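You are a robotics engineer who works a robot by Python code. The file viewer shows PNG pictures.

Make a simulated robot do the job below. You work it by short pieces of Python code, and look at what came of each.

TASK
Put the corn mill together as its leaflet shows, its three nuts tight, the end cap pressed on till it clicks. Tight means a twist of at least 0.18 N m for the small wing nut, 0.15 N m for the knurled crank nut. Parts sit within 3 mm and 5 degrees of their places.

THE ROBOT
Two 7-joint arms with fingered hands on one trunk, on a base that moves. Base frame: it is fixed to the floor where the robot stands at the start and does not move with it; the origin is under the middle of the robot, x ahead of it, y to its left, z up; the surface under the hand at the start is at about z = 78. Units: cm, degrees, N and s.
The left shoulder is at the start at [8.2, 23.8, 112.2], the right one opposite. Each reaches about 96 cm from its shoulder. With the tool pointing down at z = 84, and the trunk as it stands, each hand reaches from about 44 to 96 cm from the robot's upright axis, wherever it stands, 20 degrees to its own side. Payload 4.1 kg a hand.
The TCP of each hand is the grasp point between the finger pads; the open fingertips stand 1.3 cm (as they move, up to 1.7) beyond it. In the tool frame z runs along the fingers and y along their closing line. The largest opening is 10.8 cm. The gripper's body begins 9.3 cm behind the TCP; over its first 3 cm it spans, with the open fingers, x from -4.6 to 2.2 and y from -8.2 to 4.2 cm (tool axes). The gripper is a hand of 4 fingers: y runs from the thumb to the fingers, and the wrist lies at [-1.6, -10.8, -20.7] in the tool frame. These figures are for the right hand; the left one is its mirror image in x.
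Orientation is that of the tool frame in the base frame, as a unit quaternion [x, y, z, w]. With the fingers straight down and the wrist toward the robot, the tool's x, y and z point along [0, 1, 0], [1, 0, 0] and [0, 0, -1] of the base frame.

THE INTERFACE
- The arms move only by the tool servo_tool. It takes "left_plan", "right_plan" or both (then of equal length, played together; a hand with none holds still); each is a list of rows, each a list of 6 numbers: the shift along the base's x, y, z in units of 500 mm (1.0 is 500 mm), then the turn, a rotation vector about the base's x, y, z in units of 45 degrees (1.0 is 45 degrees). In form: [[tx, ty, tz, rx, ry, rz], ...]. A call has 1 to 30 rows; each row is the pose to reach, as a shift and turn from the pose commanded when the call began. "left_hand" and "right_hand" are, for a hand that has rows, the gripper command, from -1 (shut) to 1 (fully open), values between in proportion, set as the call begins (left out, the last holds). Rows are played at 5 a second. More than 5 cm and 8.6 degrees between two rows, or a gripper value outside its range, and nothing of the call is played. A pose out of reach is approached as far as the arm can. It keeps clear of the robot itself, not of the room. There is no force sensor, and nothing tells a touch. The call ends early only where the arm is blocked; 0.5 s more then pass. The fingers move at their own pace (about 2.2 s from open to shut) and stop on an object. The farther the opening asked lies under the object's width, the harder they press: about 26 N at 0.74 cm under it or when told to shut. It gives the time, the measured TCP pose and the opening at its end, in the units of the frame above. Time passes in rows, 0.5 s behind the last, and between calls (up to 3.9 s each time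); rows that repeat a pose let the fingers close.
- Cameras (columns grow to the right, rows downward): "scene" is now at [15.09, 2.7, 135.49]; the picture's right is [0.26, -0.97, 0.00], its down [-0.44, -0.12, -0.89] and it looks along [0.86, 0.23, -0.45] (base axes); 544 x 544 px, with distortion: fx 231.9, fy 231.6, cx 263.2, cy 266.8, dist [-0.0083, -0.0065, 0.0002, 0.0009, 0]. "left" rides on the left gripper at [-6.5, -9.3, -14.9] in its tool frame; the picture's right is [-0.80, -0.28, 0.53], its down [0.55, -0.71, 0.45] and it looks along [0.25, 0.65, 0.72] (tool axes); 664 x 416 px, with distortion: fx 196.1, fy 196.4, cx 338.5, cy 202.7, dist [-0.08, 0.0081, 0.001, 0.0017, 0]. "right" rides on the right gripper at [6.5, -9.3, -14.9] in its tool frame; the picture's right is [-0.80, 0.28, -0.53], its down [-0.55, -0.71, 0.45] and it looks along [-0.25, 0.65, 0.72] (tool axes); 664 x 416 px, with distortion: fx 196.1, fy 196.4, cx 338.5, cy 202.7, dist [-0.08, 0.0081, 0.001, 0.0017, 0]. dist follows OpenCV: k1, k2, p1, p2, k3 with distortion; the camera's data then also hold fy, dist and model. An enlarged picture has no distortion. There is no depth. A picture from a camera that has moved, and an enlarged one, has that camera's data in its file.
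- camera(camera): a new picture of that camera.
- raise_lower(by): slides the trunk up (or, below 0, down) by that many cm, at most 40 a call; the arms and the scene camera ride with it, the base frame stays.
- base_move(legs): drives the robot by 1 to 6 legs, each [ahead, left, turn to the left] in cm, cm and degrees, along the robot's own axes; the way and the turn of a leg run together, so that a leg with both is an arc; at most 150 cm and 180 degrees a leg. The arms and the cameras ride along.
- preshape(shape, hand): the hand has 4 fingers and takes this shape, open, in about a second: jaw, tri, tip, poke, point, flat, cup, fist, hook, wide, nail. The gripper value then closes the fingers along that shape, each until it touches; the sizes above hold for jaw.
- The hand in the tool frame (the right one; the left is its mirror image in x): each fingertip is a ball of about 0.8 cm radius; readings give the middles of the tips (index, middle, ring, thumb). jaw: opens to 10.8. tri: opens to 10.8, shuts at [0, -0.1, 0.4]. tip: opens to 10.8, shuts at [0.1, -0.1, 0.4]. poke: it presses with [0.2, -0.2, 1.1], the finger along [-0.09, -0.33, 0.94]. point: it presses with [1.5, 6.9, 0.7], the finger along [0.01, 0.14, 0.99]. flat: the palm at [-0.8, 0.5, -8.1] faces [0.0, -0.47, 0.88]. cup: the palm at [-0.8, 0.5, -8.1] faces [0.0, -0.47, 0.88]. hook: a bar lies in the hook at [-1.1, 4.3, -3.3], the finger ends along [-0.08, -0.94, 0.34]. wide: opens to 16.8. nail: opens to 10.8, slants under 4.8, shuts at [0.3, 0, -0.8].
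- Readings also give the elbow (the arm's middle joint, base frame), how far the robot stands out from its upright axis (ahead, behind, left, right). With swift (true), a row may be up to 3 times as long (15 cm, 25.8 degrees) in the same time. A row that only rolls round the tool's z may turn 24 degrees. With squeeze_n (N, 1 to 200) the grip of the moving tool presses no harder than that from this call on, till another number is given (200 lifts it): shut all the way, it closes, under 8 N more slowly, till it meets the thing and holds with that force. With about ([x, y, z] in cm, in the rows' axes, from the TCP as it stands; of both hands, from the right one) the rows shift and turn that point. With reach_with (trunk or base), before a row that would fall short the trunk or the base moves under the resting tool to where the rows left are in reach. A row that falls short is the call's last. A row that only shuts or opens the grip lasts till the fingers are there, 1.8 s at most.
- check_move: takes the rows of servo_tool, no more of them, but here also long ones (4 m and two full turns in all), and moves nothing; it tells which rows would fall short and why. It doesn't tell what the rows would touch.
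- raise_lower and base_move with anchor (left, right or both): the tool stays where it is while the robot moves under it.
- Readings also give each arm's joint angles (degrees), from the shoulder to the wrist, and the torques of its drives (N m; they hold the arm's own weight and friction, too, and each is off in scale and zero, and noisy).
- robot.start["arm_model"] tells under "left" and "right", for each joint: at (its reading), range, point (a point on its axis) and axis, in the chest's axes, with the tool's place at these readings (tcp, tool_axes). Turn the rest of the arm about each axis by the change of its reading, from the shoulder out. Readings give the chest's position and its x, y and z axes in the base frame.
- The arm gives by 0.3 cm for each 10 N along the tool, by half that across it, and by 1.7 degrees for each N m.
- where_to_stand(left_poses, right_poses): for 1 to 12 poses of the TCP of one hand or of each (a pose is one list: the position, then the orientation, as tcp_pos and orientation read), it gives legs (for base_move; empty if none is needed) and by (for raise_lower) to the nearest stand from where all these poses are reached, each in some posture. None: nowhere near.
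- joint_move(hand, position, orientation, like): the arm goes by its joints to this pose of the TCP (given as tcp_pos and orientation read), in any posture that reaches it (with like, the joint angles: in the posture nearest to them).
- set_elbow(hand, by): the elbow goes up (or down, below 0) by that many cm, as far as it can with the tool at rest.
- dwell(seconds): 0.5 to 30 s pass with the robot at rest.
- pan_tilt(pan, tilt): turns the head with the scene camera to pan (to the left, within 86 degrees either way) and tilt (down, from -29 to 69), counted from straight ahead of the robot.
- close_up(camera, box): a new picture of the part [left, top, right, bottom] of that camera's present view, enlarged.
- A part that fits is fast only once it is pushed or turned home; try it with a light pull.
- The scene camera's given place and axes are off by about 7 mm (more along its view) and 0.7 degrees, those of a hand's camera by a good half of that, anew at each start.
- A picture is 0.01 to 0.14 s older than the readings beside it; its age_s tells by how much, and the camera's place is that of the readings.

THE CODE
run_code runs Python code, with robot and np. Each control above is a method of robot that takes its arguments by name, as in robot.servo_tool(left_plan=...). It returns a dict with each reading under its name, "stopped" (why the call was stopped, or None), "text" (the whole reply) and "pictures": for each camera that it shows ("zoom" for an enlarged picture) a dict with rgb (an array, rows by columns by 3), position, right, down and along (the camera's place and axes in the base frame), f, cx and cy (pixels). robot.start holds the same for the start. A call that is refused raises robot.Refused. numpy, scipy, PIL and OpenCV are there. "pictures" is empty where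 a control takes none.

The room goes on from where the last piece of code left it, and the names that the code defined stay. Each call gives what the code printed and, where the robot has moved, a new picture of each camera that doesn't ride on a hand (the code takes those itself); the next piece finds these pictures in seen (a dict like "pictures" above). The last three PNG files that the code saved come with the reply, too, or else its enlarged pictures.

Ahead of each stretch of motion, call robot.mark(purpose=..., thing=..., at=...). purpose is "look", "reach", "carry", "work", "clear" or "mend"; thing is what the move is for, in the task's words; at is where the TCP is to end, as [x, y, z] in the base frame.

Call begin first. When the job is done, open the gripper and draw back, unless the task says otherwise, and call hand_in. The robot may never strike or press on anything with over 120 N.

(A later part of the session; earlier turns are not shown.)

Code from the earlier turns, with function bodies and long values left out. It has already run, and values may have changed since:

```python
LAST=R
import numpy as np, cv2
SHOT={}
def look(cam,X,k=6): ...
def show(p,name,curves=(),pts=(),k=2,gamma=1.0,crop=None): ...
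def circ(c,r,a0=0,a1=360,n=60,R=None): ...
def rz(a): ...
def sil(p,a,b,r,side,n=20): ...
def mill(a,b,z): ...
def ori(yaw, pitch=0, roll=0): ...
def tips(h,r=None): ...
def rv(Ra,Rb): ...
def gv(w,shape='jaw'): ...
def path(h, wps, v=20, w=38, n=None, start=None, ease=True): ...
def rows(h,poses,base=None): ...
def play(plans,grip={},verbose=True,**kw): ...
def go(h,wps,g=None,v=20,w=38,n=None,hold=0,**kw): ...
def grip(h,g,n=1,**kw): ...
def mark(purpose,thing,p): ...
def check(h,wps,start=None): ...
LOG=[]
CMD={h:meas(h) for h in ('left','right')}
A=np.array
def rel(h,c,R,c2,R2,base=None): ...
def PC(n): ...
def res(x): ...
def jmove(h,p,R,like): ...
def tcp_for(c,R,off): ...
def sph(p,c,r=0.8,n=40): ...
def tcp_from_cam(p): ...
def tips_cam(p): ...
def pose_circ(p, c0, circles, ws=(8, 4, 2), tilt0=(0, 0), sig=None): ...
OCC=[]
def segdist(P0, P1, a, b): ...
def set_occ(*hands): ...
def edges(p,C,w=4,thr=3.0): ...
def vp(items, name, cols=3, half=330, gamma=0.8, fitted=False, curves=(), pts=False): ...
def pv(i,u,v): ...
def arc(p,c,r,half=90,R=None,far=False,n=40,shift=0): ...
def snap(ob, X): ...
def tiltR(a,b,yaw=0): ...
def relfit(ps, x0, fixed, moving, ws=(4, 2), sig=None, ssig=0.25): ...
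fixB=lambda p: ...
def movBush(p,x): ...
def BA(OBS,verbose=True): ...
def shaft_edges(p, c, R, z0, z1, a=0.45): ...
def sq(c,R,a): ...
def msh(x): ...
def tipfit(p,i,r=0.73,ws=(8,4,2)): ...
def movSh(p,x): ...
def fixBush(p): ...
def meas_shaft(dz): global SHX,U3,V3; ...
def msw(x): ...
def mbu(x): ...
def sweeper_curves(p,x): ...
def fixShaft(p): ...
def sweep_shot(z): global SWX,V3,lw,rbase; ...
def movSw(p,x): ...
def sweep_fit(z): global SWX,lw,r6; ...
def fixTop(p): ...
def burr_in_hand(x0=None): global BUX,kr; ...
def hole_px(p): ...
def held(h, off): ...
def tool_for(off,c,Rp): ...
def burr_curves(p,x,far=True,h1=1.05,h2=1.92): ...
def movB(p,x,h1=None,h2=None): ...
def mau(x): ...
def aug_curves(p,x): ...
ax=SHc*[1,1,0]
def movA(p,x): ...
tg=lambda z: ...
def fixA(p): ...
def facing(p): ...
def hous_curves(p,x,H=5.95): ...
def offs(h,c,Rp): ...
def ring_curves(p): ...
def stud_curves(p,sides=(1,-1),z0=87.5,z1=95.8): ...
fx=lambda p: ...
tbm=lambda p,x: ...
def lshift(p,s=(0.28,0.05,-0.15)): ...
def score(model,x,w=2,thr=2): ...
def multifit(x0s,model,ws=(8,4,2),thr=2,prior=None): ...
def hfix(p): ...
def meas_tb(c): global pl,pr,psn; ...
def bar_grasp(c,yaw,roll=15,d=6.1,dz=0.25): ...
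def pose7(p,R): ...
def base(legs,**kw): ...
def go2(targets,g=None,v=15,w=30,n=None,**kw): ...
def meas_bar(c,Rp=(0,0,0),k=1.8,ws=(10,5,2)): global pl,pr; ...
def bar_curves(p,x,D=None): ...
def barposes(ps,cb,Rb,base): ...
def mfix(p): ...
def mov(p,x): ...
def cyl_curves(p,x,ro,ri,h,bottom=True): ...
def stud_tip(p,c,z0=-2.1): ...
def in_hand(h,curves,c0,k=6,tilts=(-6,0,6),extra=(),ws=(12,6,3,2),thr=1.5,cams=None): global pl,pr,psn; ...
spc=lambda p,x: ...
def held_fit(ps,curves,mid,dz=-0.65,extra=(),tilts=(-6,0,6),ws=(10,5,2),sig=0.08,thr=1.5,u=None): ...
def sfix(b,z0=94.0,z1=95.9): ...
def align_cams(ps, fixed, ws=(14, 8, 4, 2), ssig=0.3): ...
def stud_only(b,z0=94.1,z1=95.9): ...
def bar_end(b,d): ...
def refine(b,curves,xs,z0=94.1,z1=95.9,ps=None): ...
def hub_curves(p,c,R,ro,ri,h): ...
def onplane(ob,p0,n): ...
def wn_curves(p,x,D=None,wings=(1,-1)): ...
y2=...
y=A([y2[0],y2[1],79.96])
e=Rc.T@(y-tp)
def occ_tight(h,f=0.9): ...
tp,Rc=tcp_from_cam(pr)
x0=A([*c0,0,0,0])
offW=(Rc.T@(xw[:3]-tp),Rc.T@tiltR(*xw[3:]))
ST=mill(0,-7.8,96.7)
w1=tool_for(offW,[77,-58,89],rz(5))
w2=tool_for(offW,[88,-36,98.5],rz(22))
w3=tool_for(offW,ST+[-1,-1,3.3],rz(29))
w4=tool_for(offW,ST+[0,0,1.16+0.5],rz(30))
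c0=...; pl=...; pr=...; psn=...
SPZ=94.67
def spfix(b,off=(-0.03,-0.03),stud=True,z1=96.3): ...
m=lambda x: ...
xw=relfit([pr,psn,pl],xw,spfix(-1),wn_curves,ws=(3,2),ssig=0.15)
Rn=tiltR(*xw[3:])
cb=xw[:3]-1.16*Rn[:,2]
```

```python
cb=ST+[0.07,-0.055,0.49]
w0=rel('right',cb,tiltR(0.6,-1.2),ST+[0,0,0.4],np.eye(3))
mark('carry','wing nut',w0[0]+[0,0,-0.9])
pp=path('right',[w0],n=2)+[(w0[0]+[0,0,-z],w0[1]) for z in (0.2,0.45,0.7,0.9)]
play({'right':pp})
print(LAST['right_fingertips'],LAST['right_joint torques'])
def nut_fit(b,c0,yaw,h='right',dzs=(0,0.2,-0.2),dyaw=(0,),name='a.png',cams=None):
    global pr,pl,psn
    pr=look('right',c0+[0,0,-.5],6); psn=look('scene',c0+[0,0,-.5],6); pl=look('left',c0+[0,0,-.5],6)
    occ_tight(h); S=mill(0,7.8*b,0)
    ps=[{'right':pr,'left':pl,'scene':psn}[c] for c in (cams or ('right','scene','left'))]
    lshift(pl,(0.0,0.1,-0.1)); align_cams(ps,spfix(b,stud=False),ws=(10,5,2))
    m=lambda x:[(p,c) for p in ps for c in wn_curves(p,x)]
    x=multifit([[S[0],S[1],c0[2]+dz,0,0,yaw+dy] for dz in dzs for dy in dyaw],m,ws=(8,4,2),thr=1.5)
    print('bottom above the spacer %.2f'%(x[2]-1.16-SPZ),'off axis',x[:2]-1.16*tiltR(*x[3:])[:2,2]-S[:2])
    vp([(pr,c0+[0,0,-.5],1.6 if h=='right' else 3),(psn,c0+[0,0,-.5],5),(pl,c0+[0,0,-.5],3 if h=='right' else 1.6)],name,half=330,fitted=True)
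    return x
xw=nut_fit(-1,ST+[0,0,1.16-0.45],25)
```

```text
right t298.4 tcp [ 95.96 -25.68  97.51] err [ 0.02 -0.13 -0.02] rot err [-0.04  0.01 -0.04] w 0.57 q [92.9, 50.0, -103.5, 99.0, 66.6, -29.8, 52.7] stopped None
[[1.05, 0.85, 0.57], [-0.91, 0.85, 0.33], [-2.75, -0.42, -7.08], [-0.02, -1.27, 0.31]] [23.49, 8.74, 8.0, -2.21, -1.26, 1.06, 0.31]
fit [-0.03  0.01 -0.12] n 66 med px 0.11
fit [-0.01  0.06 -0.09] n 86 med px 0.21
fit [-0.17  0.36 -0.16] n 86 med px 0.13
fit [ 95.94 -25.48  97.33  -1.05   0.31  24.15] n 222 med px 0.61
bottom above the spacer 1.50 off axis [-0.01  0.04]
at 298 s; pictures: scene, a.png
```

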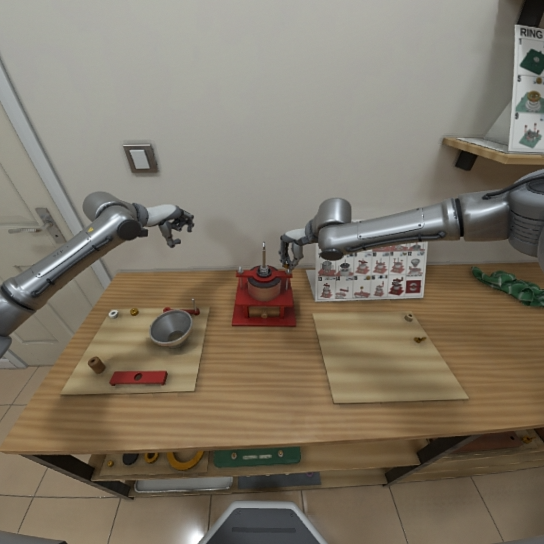

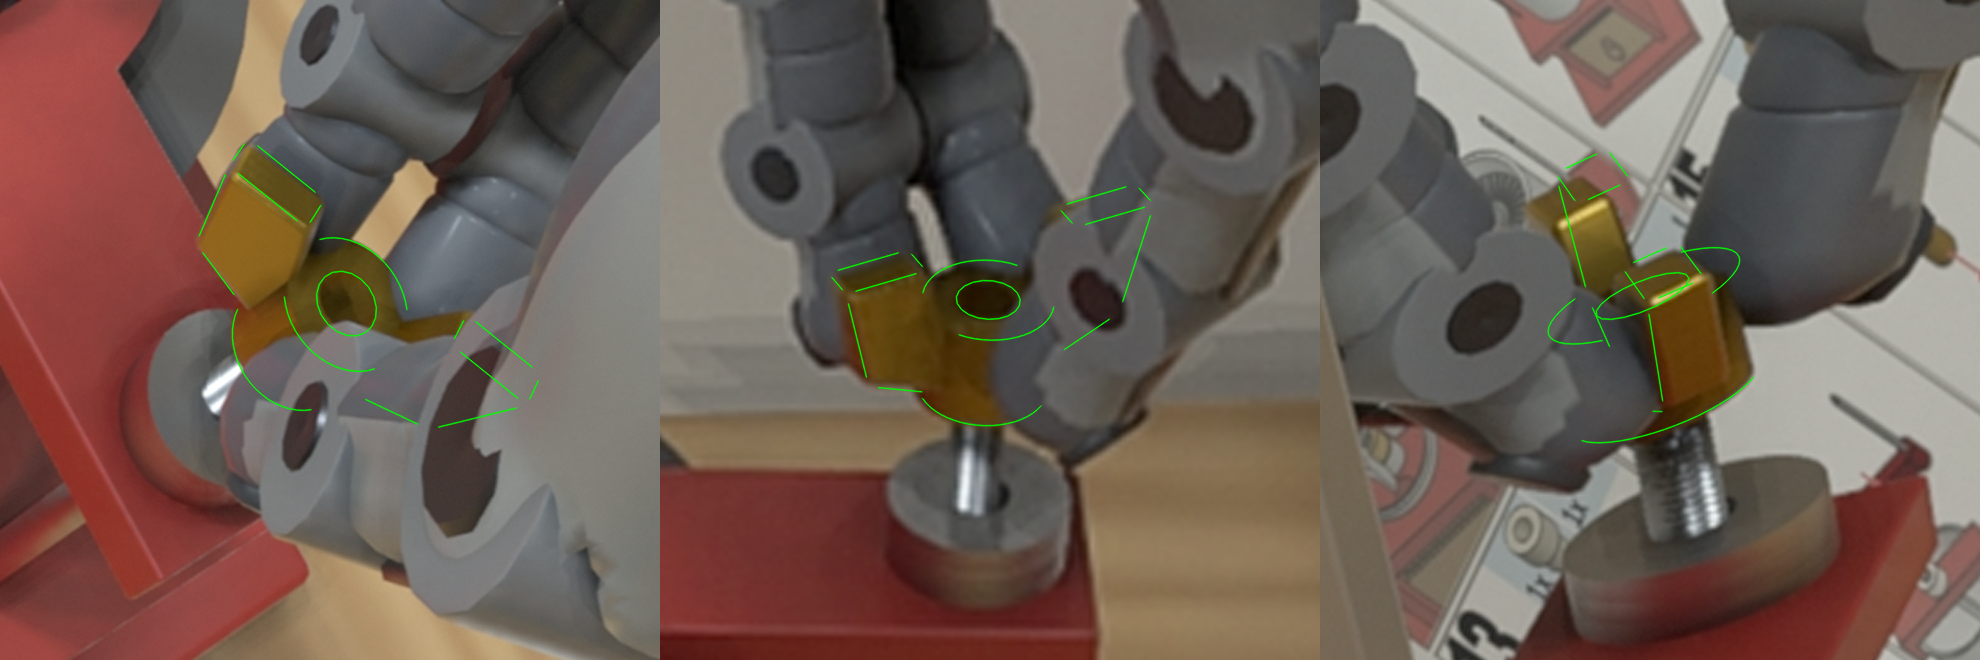

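```python
p,R=CMD['right']
play({'right':[(p+[0,0,-z],R) for z in (0.2,0.45,0.7)]})
print(LAST['right_fingertips'],LAST['right_joint torques'])
xw=nut_fit(-1,A([*ST[:2],96.8]),24)
tp,Rc=tcp_from_cam(pr); print('nut in tool',Rc.T@(xw[:3]-SHOT[pr.shot][:3]-tp))
```

```text
right t299.5 tcp [ 95.85 -25.61  96.91] err [-0.08 -0.07  0.08] rot err [-0.02 -0.15 -0.05] w 0.67 q [92.1, 49.7, -103.3, 98.8, 65.6, -29.6, 53.1] stopped None
[[0.87, 0.94, 0.43], [-0.92, 0.73, 0.36], [-2.75, -0.42, -7.08], [-0.02, -1.27, 0.31]] [22.52, 9.09, 8.77, -2.81, -1.36, 1.05, 0.5]
fit [ 0.03  0.02 -0.09] n 55 med px 0.19
fit [-0.05  0.05 -0.06] n 73 med px 0.17
fit [-0.17  0.34 -0.17] n 84 med px 0.15
fit [ 96.01 -25.47  96.64   0.16   0.56  25.61] n 191 med px 0.46
bottom above the spacer 0.81 off axis [0.05 0.07]
nut in tool [0.06 0.02 0.19]
at 299 s; pictures: scene, a.png
```

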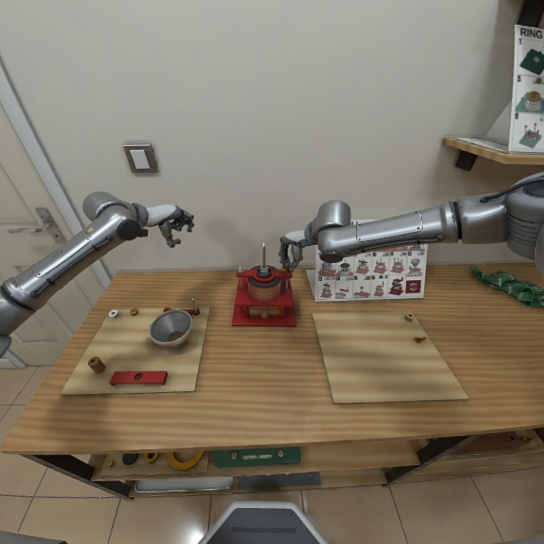

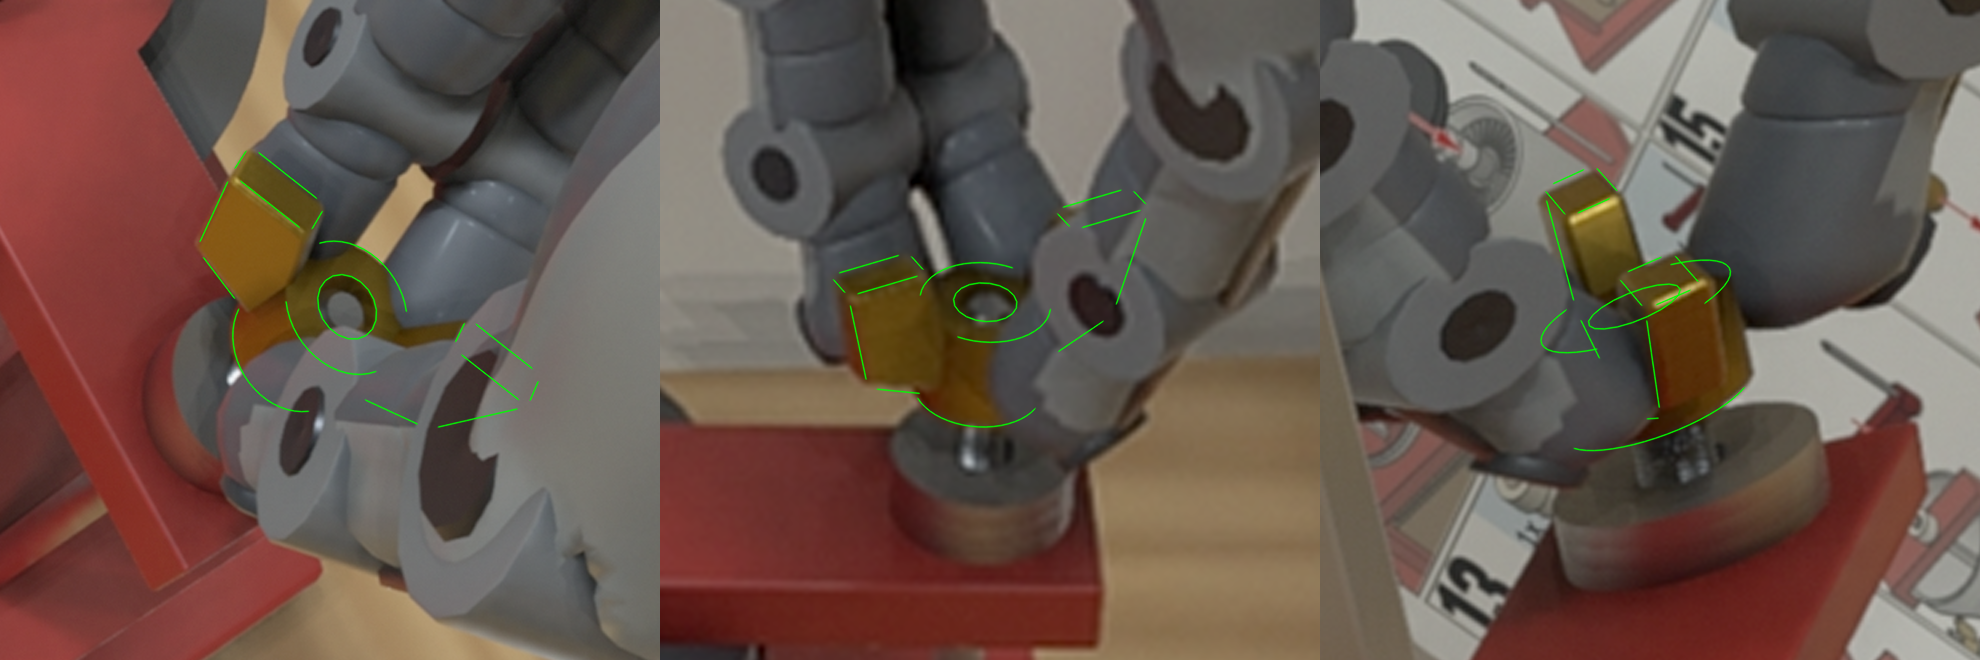

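```python
p,R=CMD['right']
play({'right':[(p+[0,0,-z],R) for z in (0.2,0.45,0.7)]})
print(LAST['right_fingertips'],LAST['right_joint torques'])
xw=nut_fit(-1,A([*ST[:2],96.1]),25,dzs=(0,0.15,-0.15,0.3))
tp,Rc=tcp_from_cam(pr); print('nut in tool',Rc.T@(xw[:3]-SHOT[pr.shot][:3]-tp))
```

```text
right t300.6 tcp [ 95.84 -25.45  96.39] err [-0.09  0.1   0.26] rot err [ 0.16 -0.29 -0.09] w 0.73 q [91.3, 49.5, -103.1, 98.5, 64.5, -29.5, 53.6] stopped None
[[0.87, 0.94, 0.43], [-0.92, 0.73, 0.36], [-2.75, -0.42, -7.08], [0.0, -1.27, 0.17]] [20.28, 7.47, 6.17, -1.61, -0.69, 0.92, 0.38]
fit [-0.17  0.03  0.08] n 44 med px 0.22
fit [-0.04  0.06 -0.08] n 63 med px 0.25
fit [-0.12  0.14 -0.28] n 71 med px 0.18
fit [ 95.94 -25.48  96.22  -0.05  -0.66  24.  ] n 202 med px 0.55
bottom above the spacer 0.39 off axis [0.01 0.06]
nut in tool [0.02 0.03 0.25]
at 301 s; pictures: scene, a.png
```

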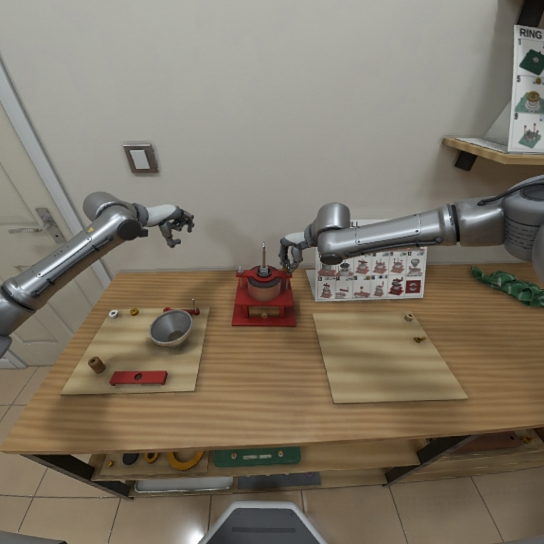

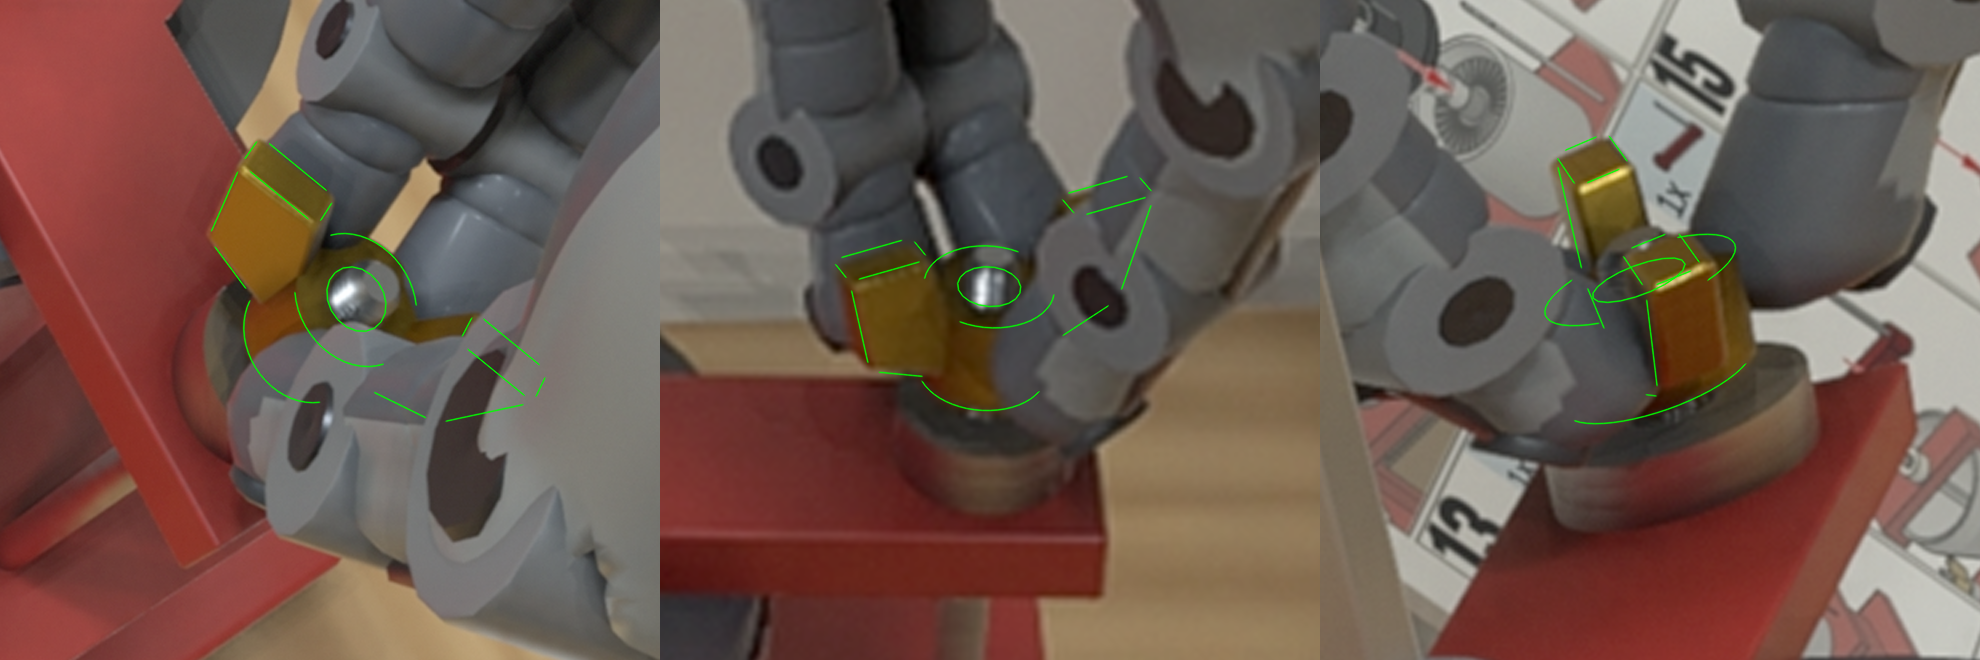

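```python
def hand_yaw(h):
    y=CMD[h][1][:,1]; return np.degrees(np.arctan2(y[1],y[0]))
def turn_poses(h,c,ang,dz=0,step=8.3,base=None,ease=True):
    p0,R0=base or CMD[h]; n=int(np.ceil(abs(ang)/step))
    w=np.ones(n+(1 if ease else 0))
    if ease: w[0]=w[-1]=0.5
    f=np.cumsum(w)/w.sum(); c=A(c,float)
    return [(c+rz(ang*a)@(p0-c)+[0,0,dz*a],rz(ang*a)@R0) for a in f]
p,R=CMD['right']; cN=p+R@A([0.04,0.02,0.2]); print(cN,hand_yaw('right'))
tpz=turn_poses('right',cN,-88,dz=-0.03)
r=robot.check_move(right_plan=rows('right',tpz)); print(r['text'][:200])
mark('work','wing nut',tpz[-1][0])
play({'right':tpz})
print(LAST['right_fingertips'],LAST['right_joint torques'])
xw=nut_fit(-1,A([*ST[:2],96.15]),-63,dzs=(0,0.1,-0.1),dyaw=(0,8,-8))
tp,Rc=tcp_from_cam(pr); print('nut in tool',Rc.T@(xw[:3]-SHOT[pr.shot][:3]-tp))
show(look('left',ax+[0,-3,103],2),'b.png',k=2)
```

```text
[ 95.93 -25.49  95.93] 34.682328557015204
every row is in reach
right fingertips at the last pose, as now bent (base frame): [[99.8, 11.8, 95.8], [98.6, 10.4, 95.7], [96.3, 9.2, 103.1], [97.4, 12.2, 95.9]]
right t303.5 tcp [ 95.92 -25.52  96.36] err [ 0.05 -0.02  0.26] rot err [0.12 0.06 0.14] w 0.63 q [89.4, 31.2, -93.5, 90.8, 62.4, -93.4, 135.0] stopped None
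[[1.08, 0.87, 0.4], [-1.02, 0.81, 0.37], [-2.75, -0.42, -7.08], [-0.02, -1.26, 0.36]] [21.11, 7.82, 5.55, -2.2, -1.04, 0.23, 0.36]
fit [ 0.07  0.05 -0.06] n 36 med px 0.42
fit [0.07 0.23 0.16] n 47 med px 0.88
fit [-0.09  0.15 -0.3 ] n 63 med px 0.23
fit [ 95.95 -25.54  96.16  -1.     0.27 -54.04] n 191 med px 0.48
bottom above the spacer 0.33 off axis [ 0.   -0.02]
nut in tool [-0.02  0.09  0.09]
at 303 s; pictures: scene, a.png, b.png
```

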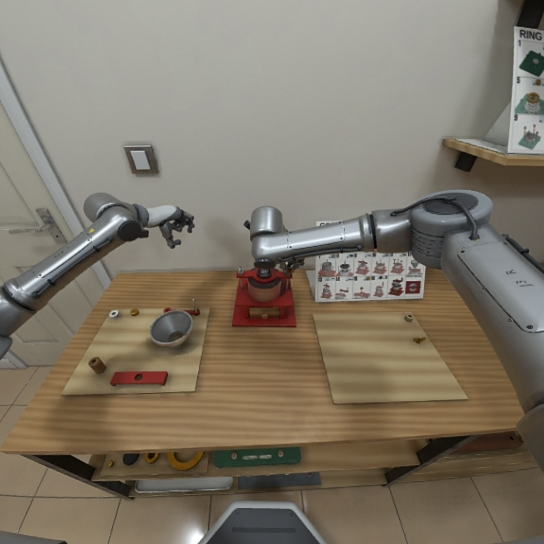

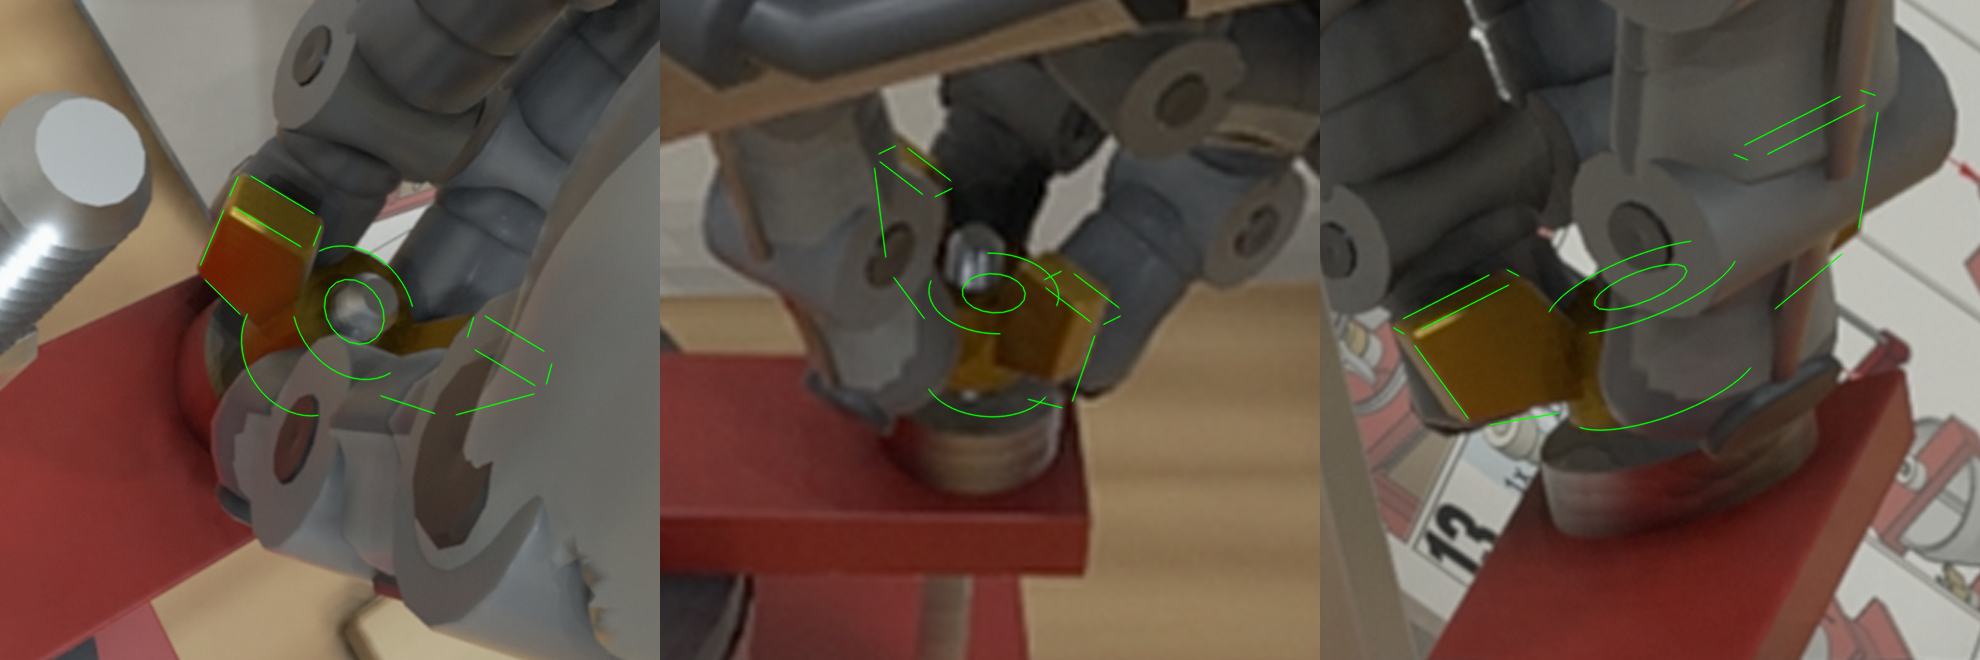

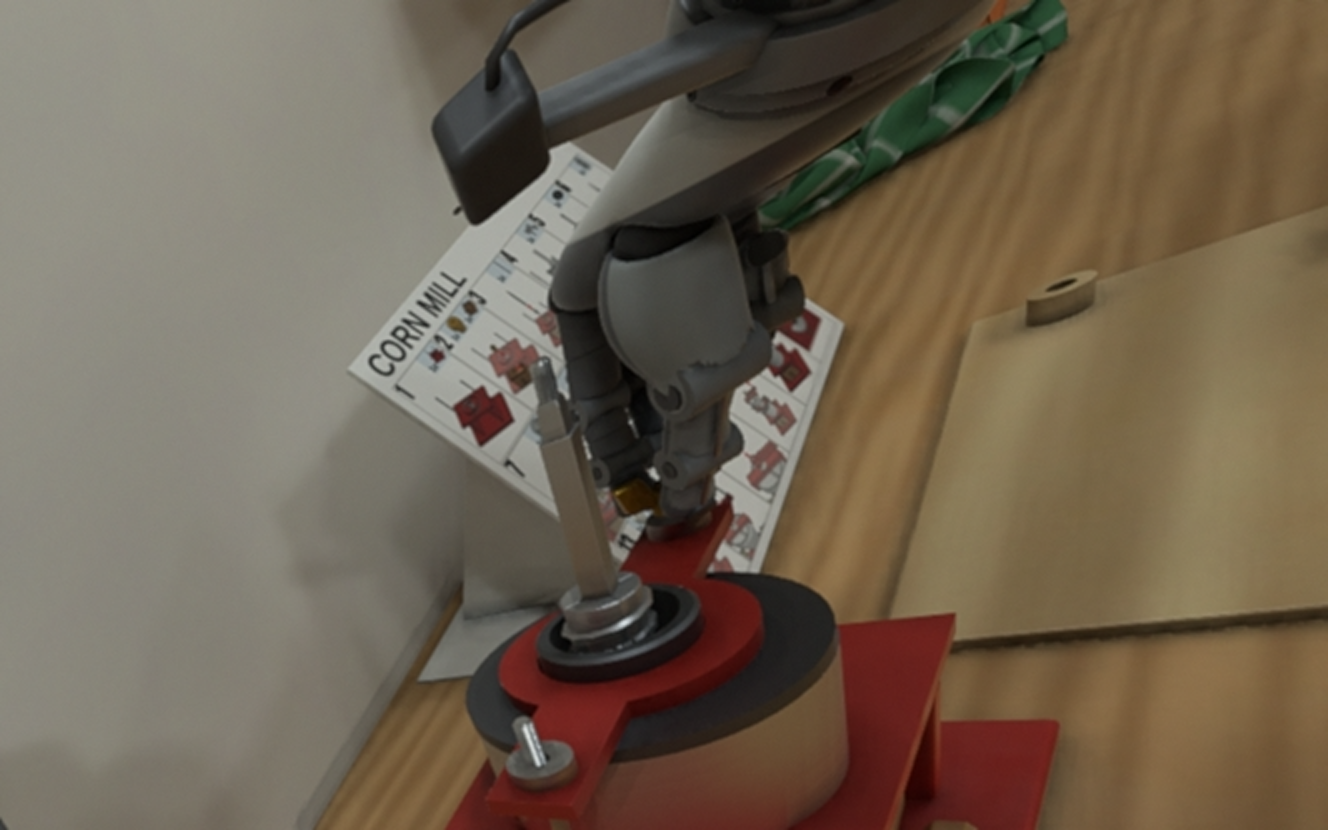

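```python
p,R=CMD['right']
AXN=cN*[1,1,0]          # stud axis in the commanded frame
ZH=96.16+0.12           # hub top in the commanded frame
Rc_=ori(-15,0,0); TH_=A([-0.47,-4.2,0.27])
def thumb_at(az,rho,z,R=None,th=None): 
    R=Rc_ if R is None else R
    return (tcp_for(AXN+rz(az)@A([rho,0,0])+[0,0,z],R,TH_ if th is None else th),R)
w=thumb_at(126,2.0,ZH+0.33)
mark('work','wing nut',w[0])
pp=[(p+[0,0,0.15],R),(p+[0,0,0.3],R)]; pp+=path('right',[w],n=7,start=pp[-1])
play({'right':pp},{'right':gv(7.0)},squeeze_n=200)
print(LAST['right_fingertips'],tips('right')[3]-AXN)
xw=nut_fit(-1,A([*ST[:2],96.15]),-54,dzs=(0,0.1,-0.1),dyaw=(0,8,-8))
print(tips_cam(pr)[3]+SHOT[pr.shot][:3]-xw[:3])
```

```text
right t305.8 tcp [ 98.76 -24.5   96.92] err [-0.17  0.01  0.04] rot err [-0.15 -0.21 -0.28] w 7.11 q [89.3, 37.2, -95.6, 92.2, 54.6, -70.3, 101.0] stopped None
[[1.03, 4.19, 0.52], [-0.94, 4.25, 0.37], [-2.76, -0.74, -5.98], [-0.48, -4.29, 0.27]] [-1.43  1.66 96.63]
fit [ 0.04  0.05 -0.06] n 27 med px 0.27
fit [0.06 0.27 0.17] n 65 med px 0.62
fit [-0.1   0.15 -0.29] n 70 med px 0.24
fit [ 95.93 -25.52  96.19  -2.41   1.25 -54.91] n 225 med px 0.63
bottom above the spacer 0.36 off axis [-0.04 -0.03]
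[-1.24  1.69  0.27]
at 306 s; pictures: scene, a.png
```

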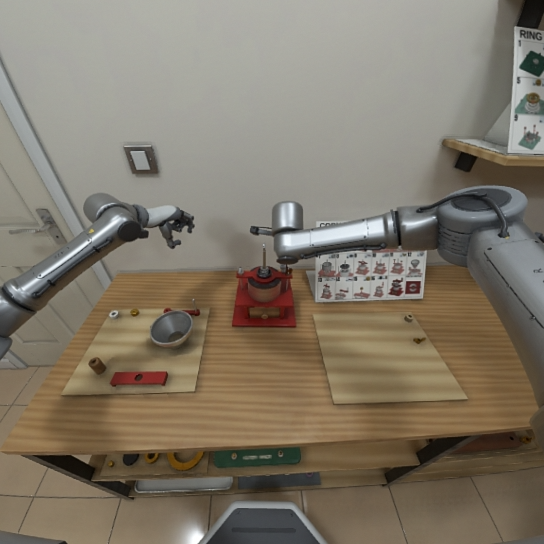

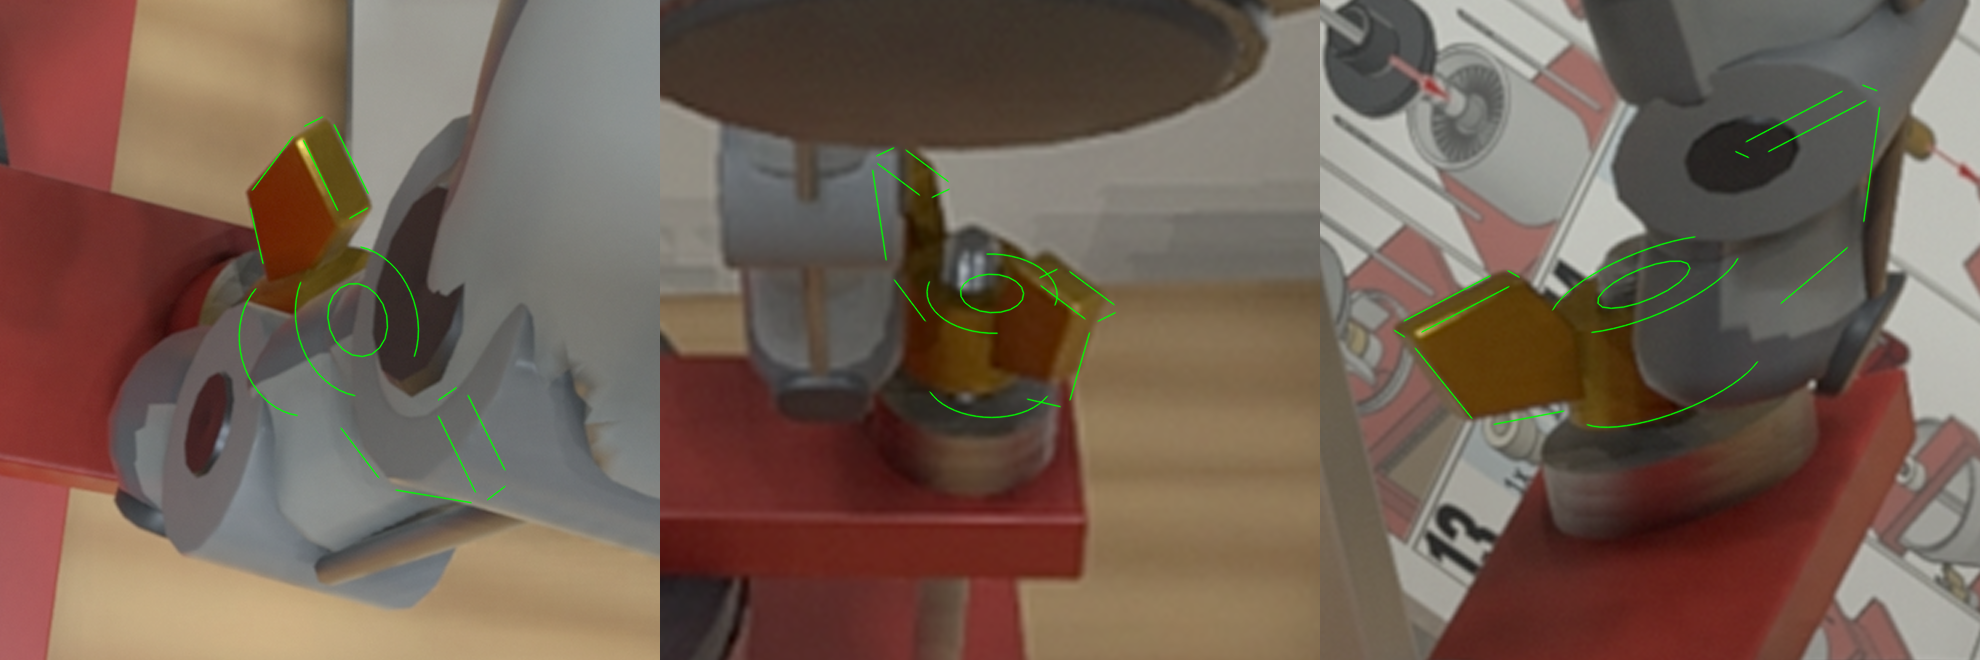

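```python
def nut_z(b,z0,yaws,cam='left',other='right',name='a.png',k=4):
    global pl
    S=mill(0,7.8*b,0); p=look(cam,S+[0,0,95.6],6); pl=p
    occ_tight(other); lshift(p,(-0.1,0.15,-0.25) if cam=='left' and b==-1 else (0,0,0))
    fx=lambda p: spfix(b,stud=False)(p)+bar_end(b,(0,0))[:0]
    align_cams([p],fx,ws=(10,5,2))
    m=lambda y:[(p,c) for c in wn_curves(p,[S[0],S[1],y[0],0,0,y[1]])]
    y=multifit([[z0+dz,a] for dz in (0,-0.12,0.12) for a in yaws],m,ws=(8,4,2),thr=1.5)
    print('bottom above the spacer %.3f yaw %.1f'%(y[0]-1.16-SPZ,y[1]))
    vp([(p,S+[0,0,95.6],k)],name,cols=1,half=420,fitted=True,gamma=0.6,curves=fx(p))
    return y
y0=nut_z(-1,96.17,(-55,),name='b.png')
TH_=A(LAST['right_fingertips'][3])
def circle(az0,az1,rho,z0,z1,step=30):
    n=int(np.ceil(abs(az1-az0)/step)); w=np.ones(n+1); w[0]=w[-1]=0.5; f=np.cumsum(w)/w.sum()
    return [thumb_at(az0+(az1-az0)*a,rho,z0+(z1-z0)*a) for a in f]
pp=circle(126,-288,1.85,ZH+0.33,ZH+0.25)
play({'right':pp})
print(LAST['right_fingertips'],tips('right')[3]-AXN)
y1=nut_z(-1,96.05,(-55,-45,-35,-65))
```

```text
fit [-0.1   0.15 -0.29] n 70 med px 0.17
fit [ 96.17 -64.2 ] n 82 med px 0.74
bottom above the spacer 0.344 yaw -64.2
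right t309.3 tcp [100.75 -24.16  97.  ] err [-0.01  0.22  0.2 ] rot err [-0.15  0.05  0.05] w 7.11 q [89.2, 35.3, -95.3, 87.1, 55.8, -68.4, 97.7] stopped None
[[1.03, 4.19, 0.52], [-0.94, 4.25, 0.37], [-2.76, -0.74, -5.98], [-0.52, -4.41, 0.3]] [ 0.43  1.97 96.7 ]
fit [-0.14  0.28 -0.21] n 76 med px 0.26
fit [ 96.08 -48.78] n 75 med px 0.31
bottom above the spacer 0.246 yaw -48.8
at 310 s; pictures: scene, b.png, a.png
```

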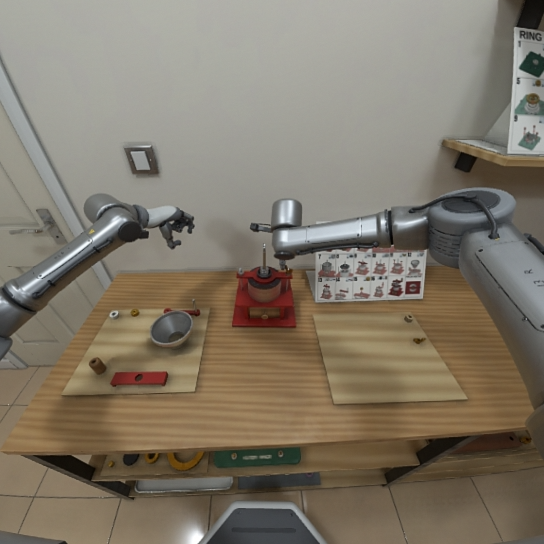

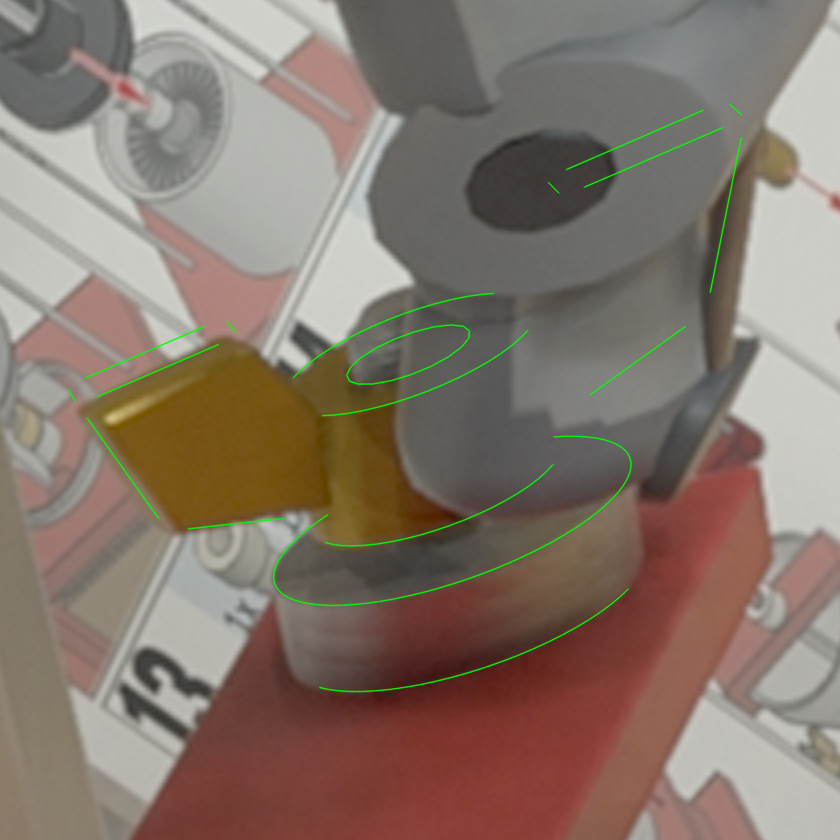

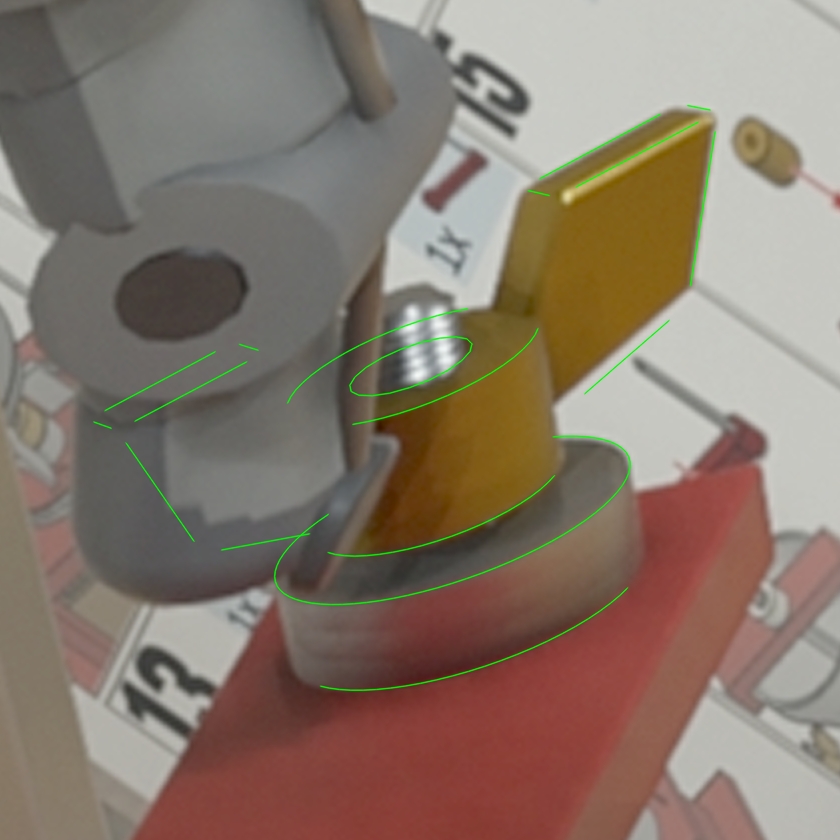

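```python
pp=circle(72,72-660,1.85,ZH+0.25,ZH+0.05)
play({'right':pp})
print(LAST['right_fingertips'],tips('right')[3]-AXN,LAST['right_joint torques'])
y2=nut_z(-1,95.9,(11,20,0))
pr=look('right',ST+[0,0,-1],6); show(pr,'b.png',k=2,gamma=0.7)
```

```text
right t314.8 tcp [ 98.79 -24.81  96.72] err [-0.16 -0.05  0.12] rot err [-0.1  -0.05  0.13] w 7.16 q [89.3, 37.5, -95.7, 92.2, 54.7, -69.7, 100.4] stopped None
[[1.03, 4.19, 0.52], [-0.94, 4.25, 0.37], [-2.76, -0.74, -5.98], [-0.46, -4.8, 0.2]] [-1.89  1.47 96.51] [25.6, 9.25, 8.42, -2.2, -1.95, 0.36, 0.48]
fit [-0.12  0.19 -0.25] n 71 med px 0.26
fit [95.89 18.41] n 132 med px 0.48
bottom above the spacer 0.056 yaw 18.4
at 315 s; pictures: scene, a.png, b.png
```

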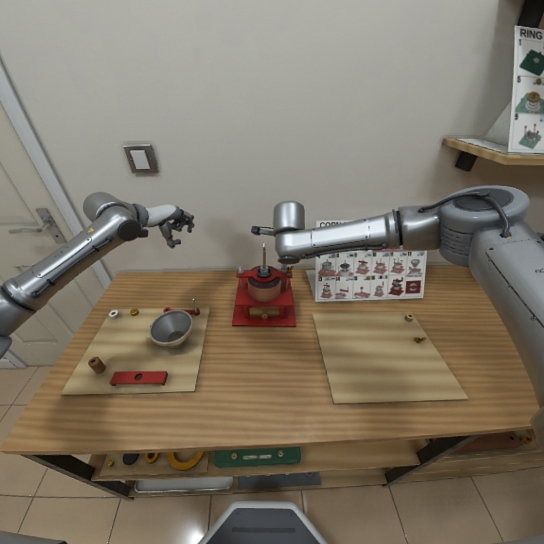

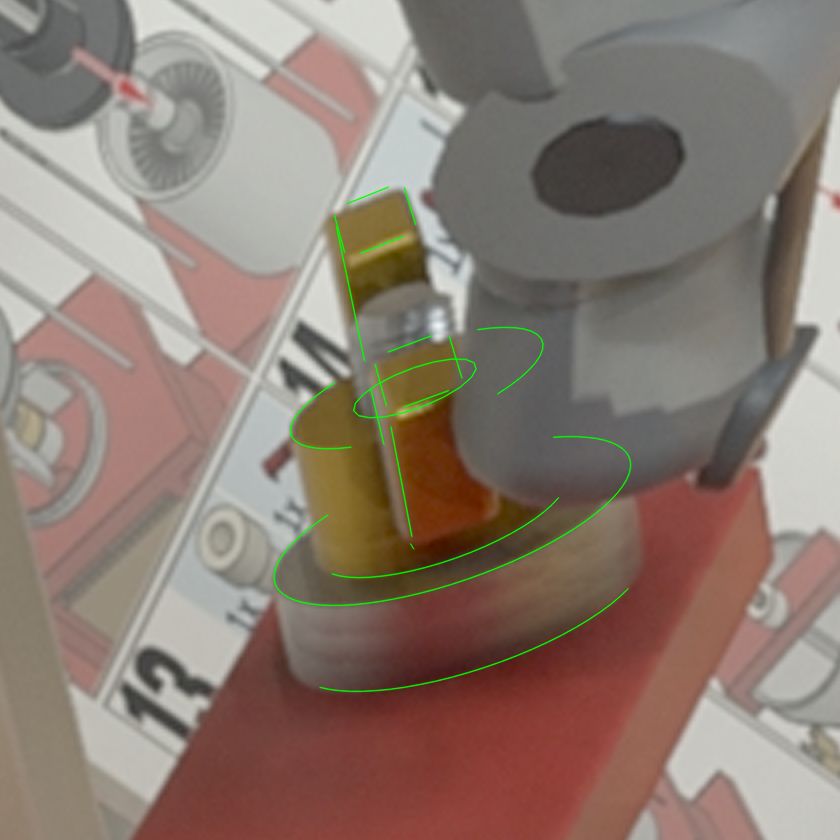

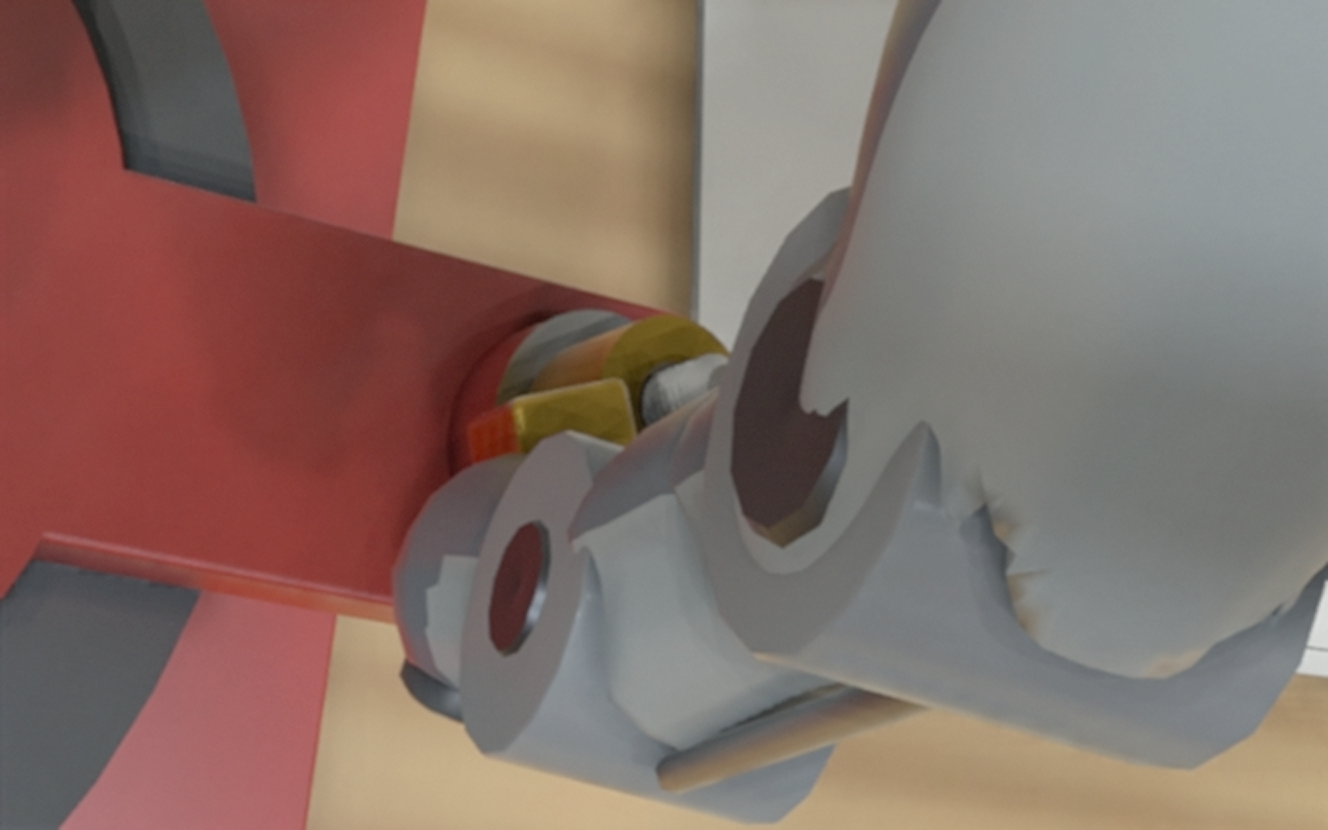

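```python
for L_ in LOG[-4:]: print(L_['clock'],L_['right_joint torques'],L_['right_fingertips'][3])
AZ=132; yaw=18.4
for i in range(2):
    play({'right':circle(AZ,AZ-55,1.85,ZH+0.05,ZH+0.05)}); AZ-=55
    print(LAST['right_fingertips'][3],tips('right')[3]-AXN,LAST['right_joint torques'])
    y2=nut_z(-1,95.87,(yaw-55,yaw-40,yaw-20,yaw),name='ab'[i]+'.png')
    if y2[1]>yaw-35: break
    yaw=y2[1]
```

```text
303.5 [21.11, 7.82, 5.55, -2.2, -1.04, 0.23, 0.36] [-0.02, -1.26, 0.36]
305.8 [24.0, 9.09, 8.03, -1.64, -1.69, 0.31, 0.5] [-0.48, -4.29, 0.27]
309.3 [24.51, 10.54, 7.62, -3.02, -2.03, 0.28, 0.57] [-0.52, -4.41, 0.3]
314.8 [25.6, 9.25, 8.42, -2.2, -1.95, 0.36, 0.48] [-0.46, -4.8, 0.2]
right t316.0 tcp [100.32 -24.4   96.75] err [-0.29 -0.07  0.15] rot err [-0.1  -0.05 -0.11] w 6.95 q [89.2, 35.4, -95.3, 87.7, 55.8, -68.7, 98.0] stopped None
[-0.43, -4.25, 0.3] [ 0.18  1.78 96.44] [25.13, 10.25, 7.98, -2.13, -1.91, 0.29, 0.42]
fit [-0.12  0.18 -0.28] n 70 med px 0.17
fit [ 95.88 -34.7 ] n 53 med px 0.28
bottom above the spacer 0.050 yaw -34.7
right t317.1 tcp [101.83 -25.44  96.73] err [-0.08 -0.    0.13] rot err [ 0.05 -0.1  -0.28] w 6.77 q [89.3, 35.5, -96.0, 85.0, 56.7, -66.6, 96.1] stopped None
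[-0.29, -4.08, 0.27] [ 1.9   0.84 96.45] [25.02, 10.62, 6.59, -2.56, -1.77, -0.01, 0.34]
fit [-0.06  0.33 -0.26] n 82 med px 0.28
fit [ 95.87 -79.67] n 122 med px 0.44
bottom above the spacer 0.040 yaw -79.7
at 317 s; pictures: scene, a.png, b.png
```

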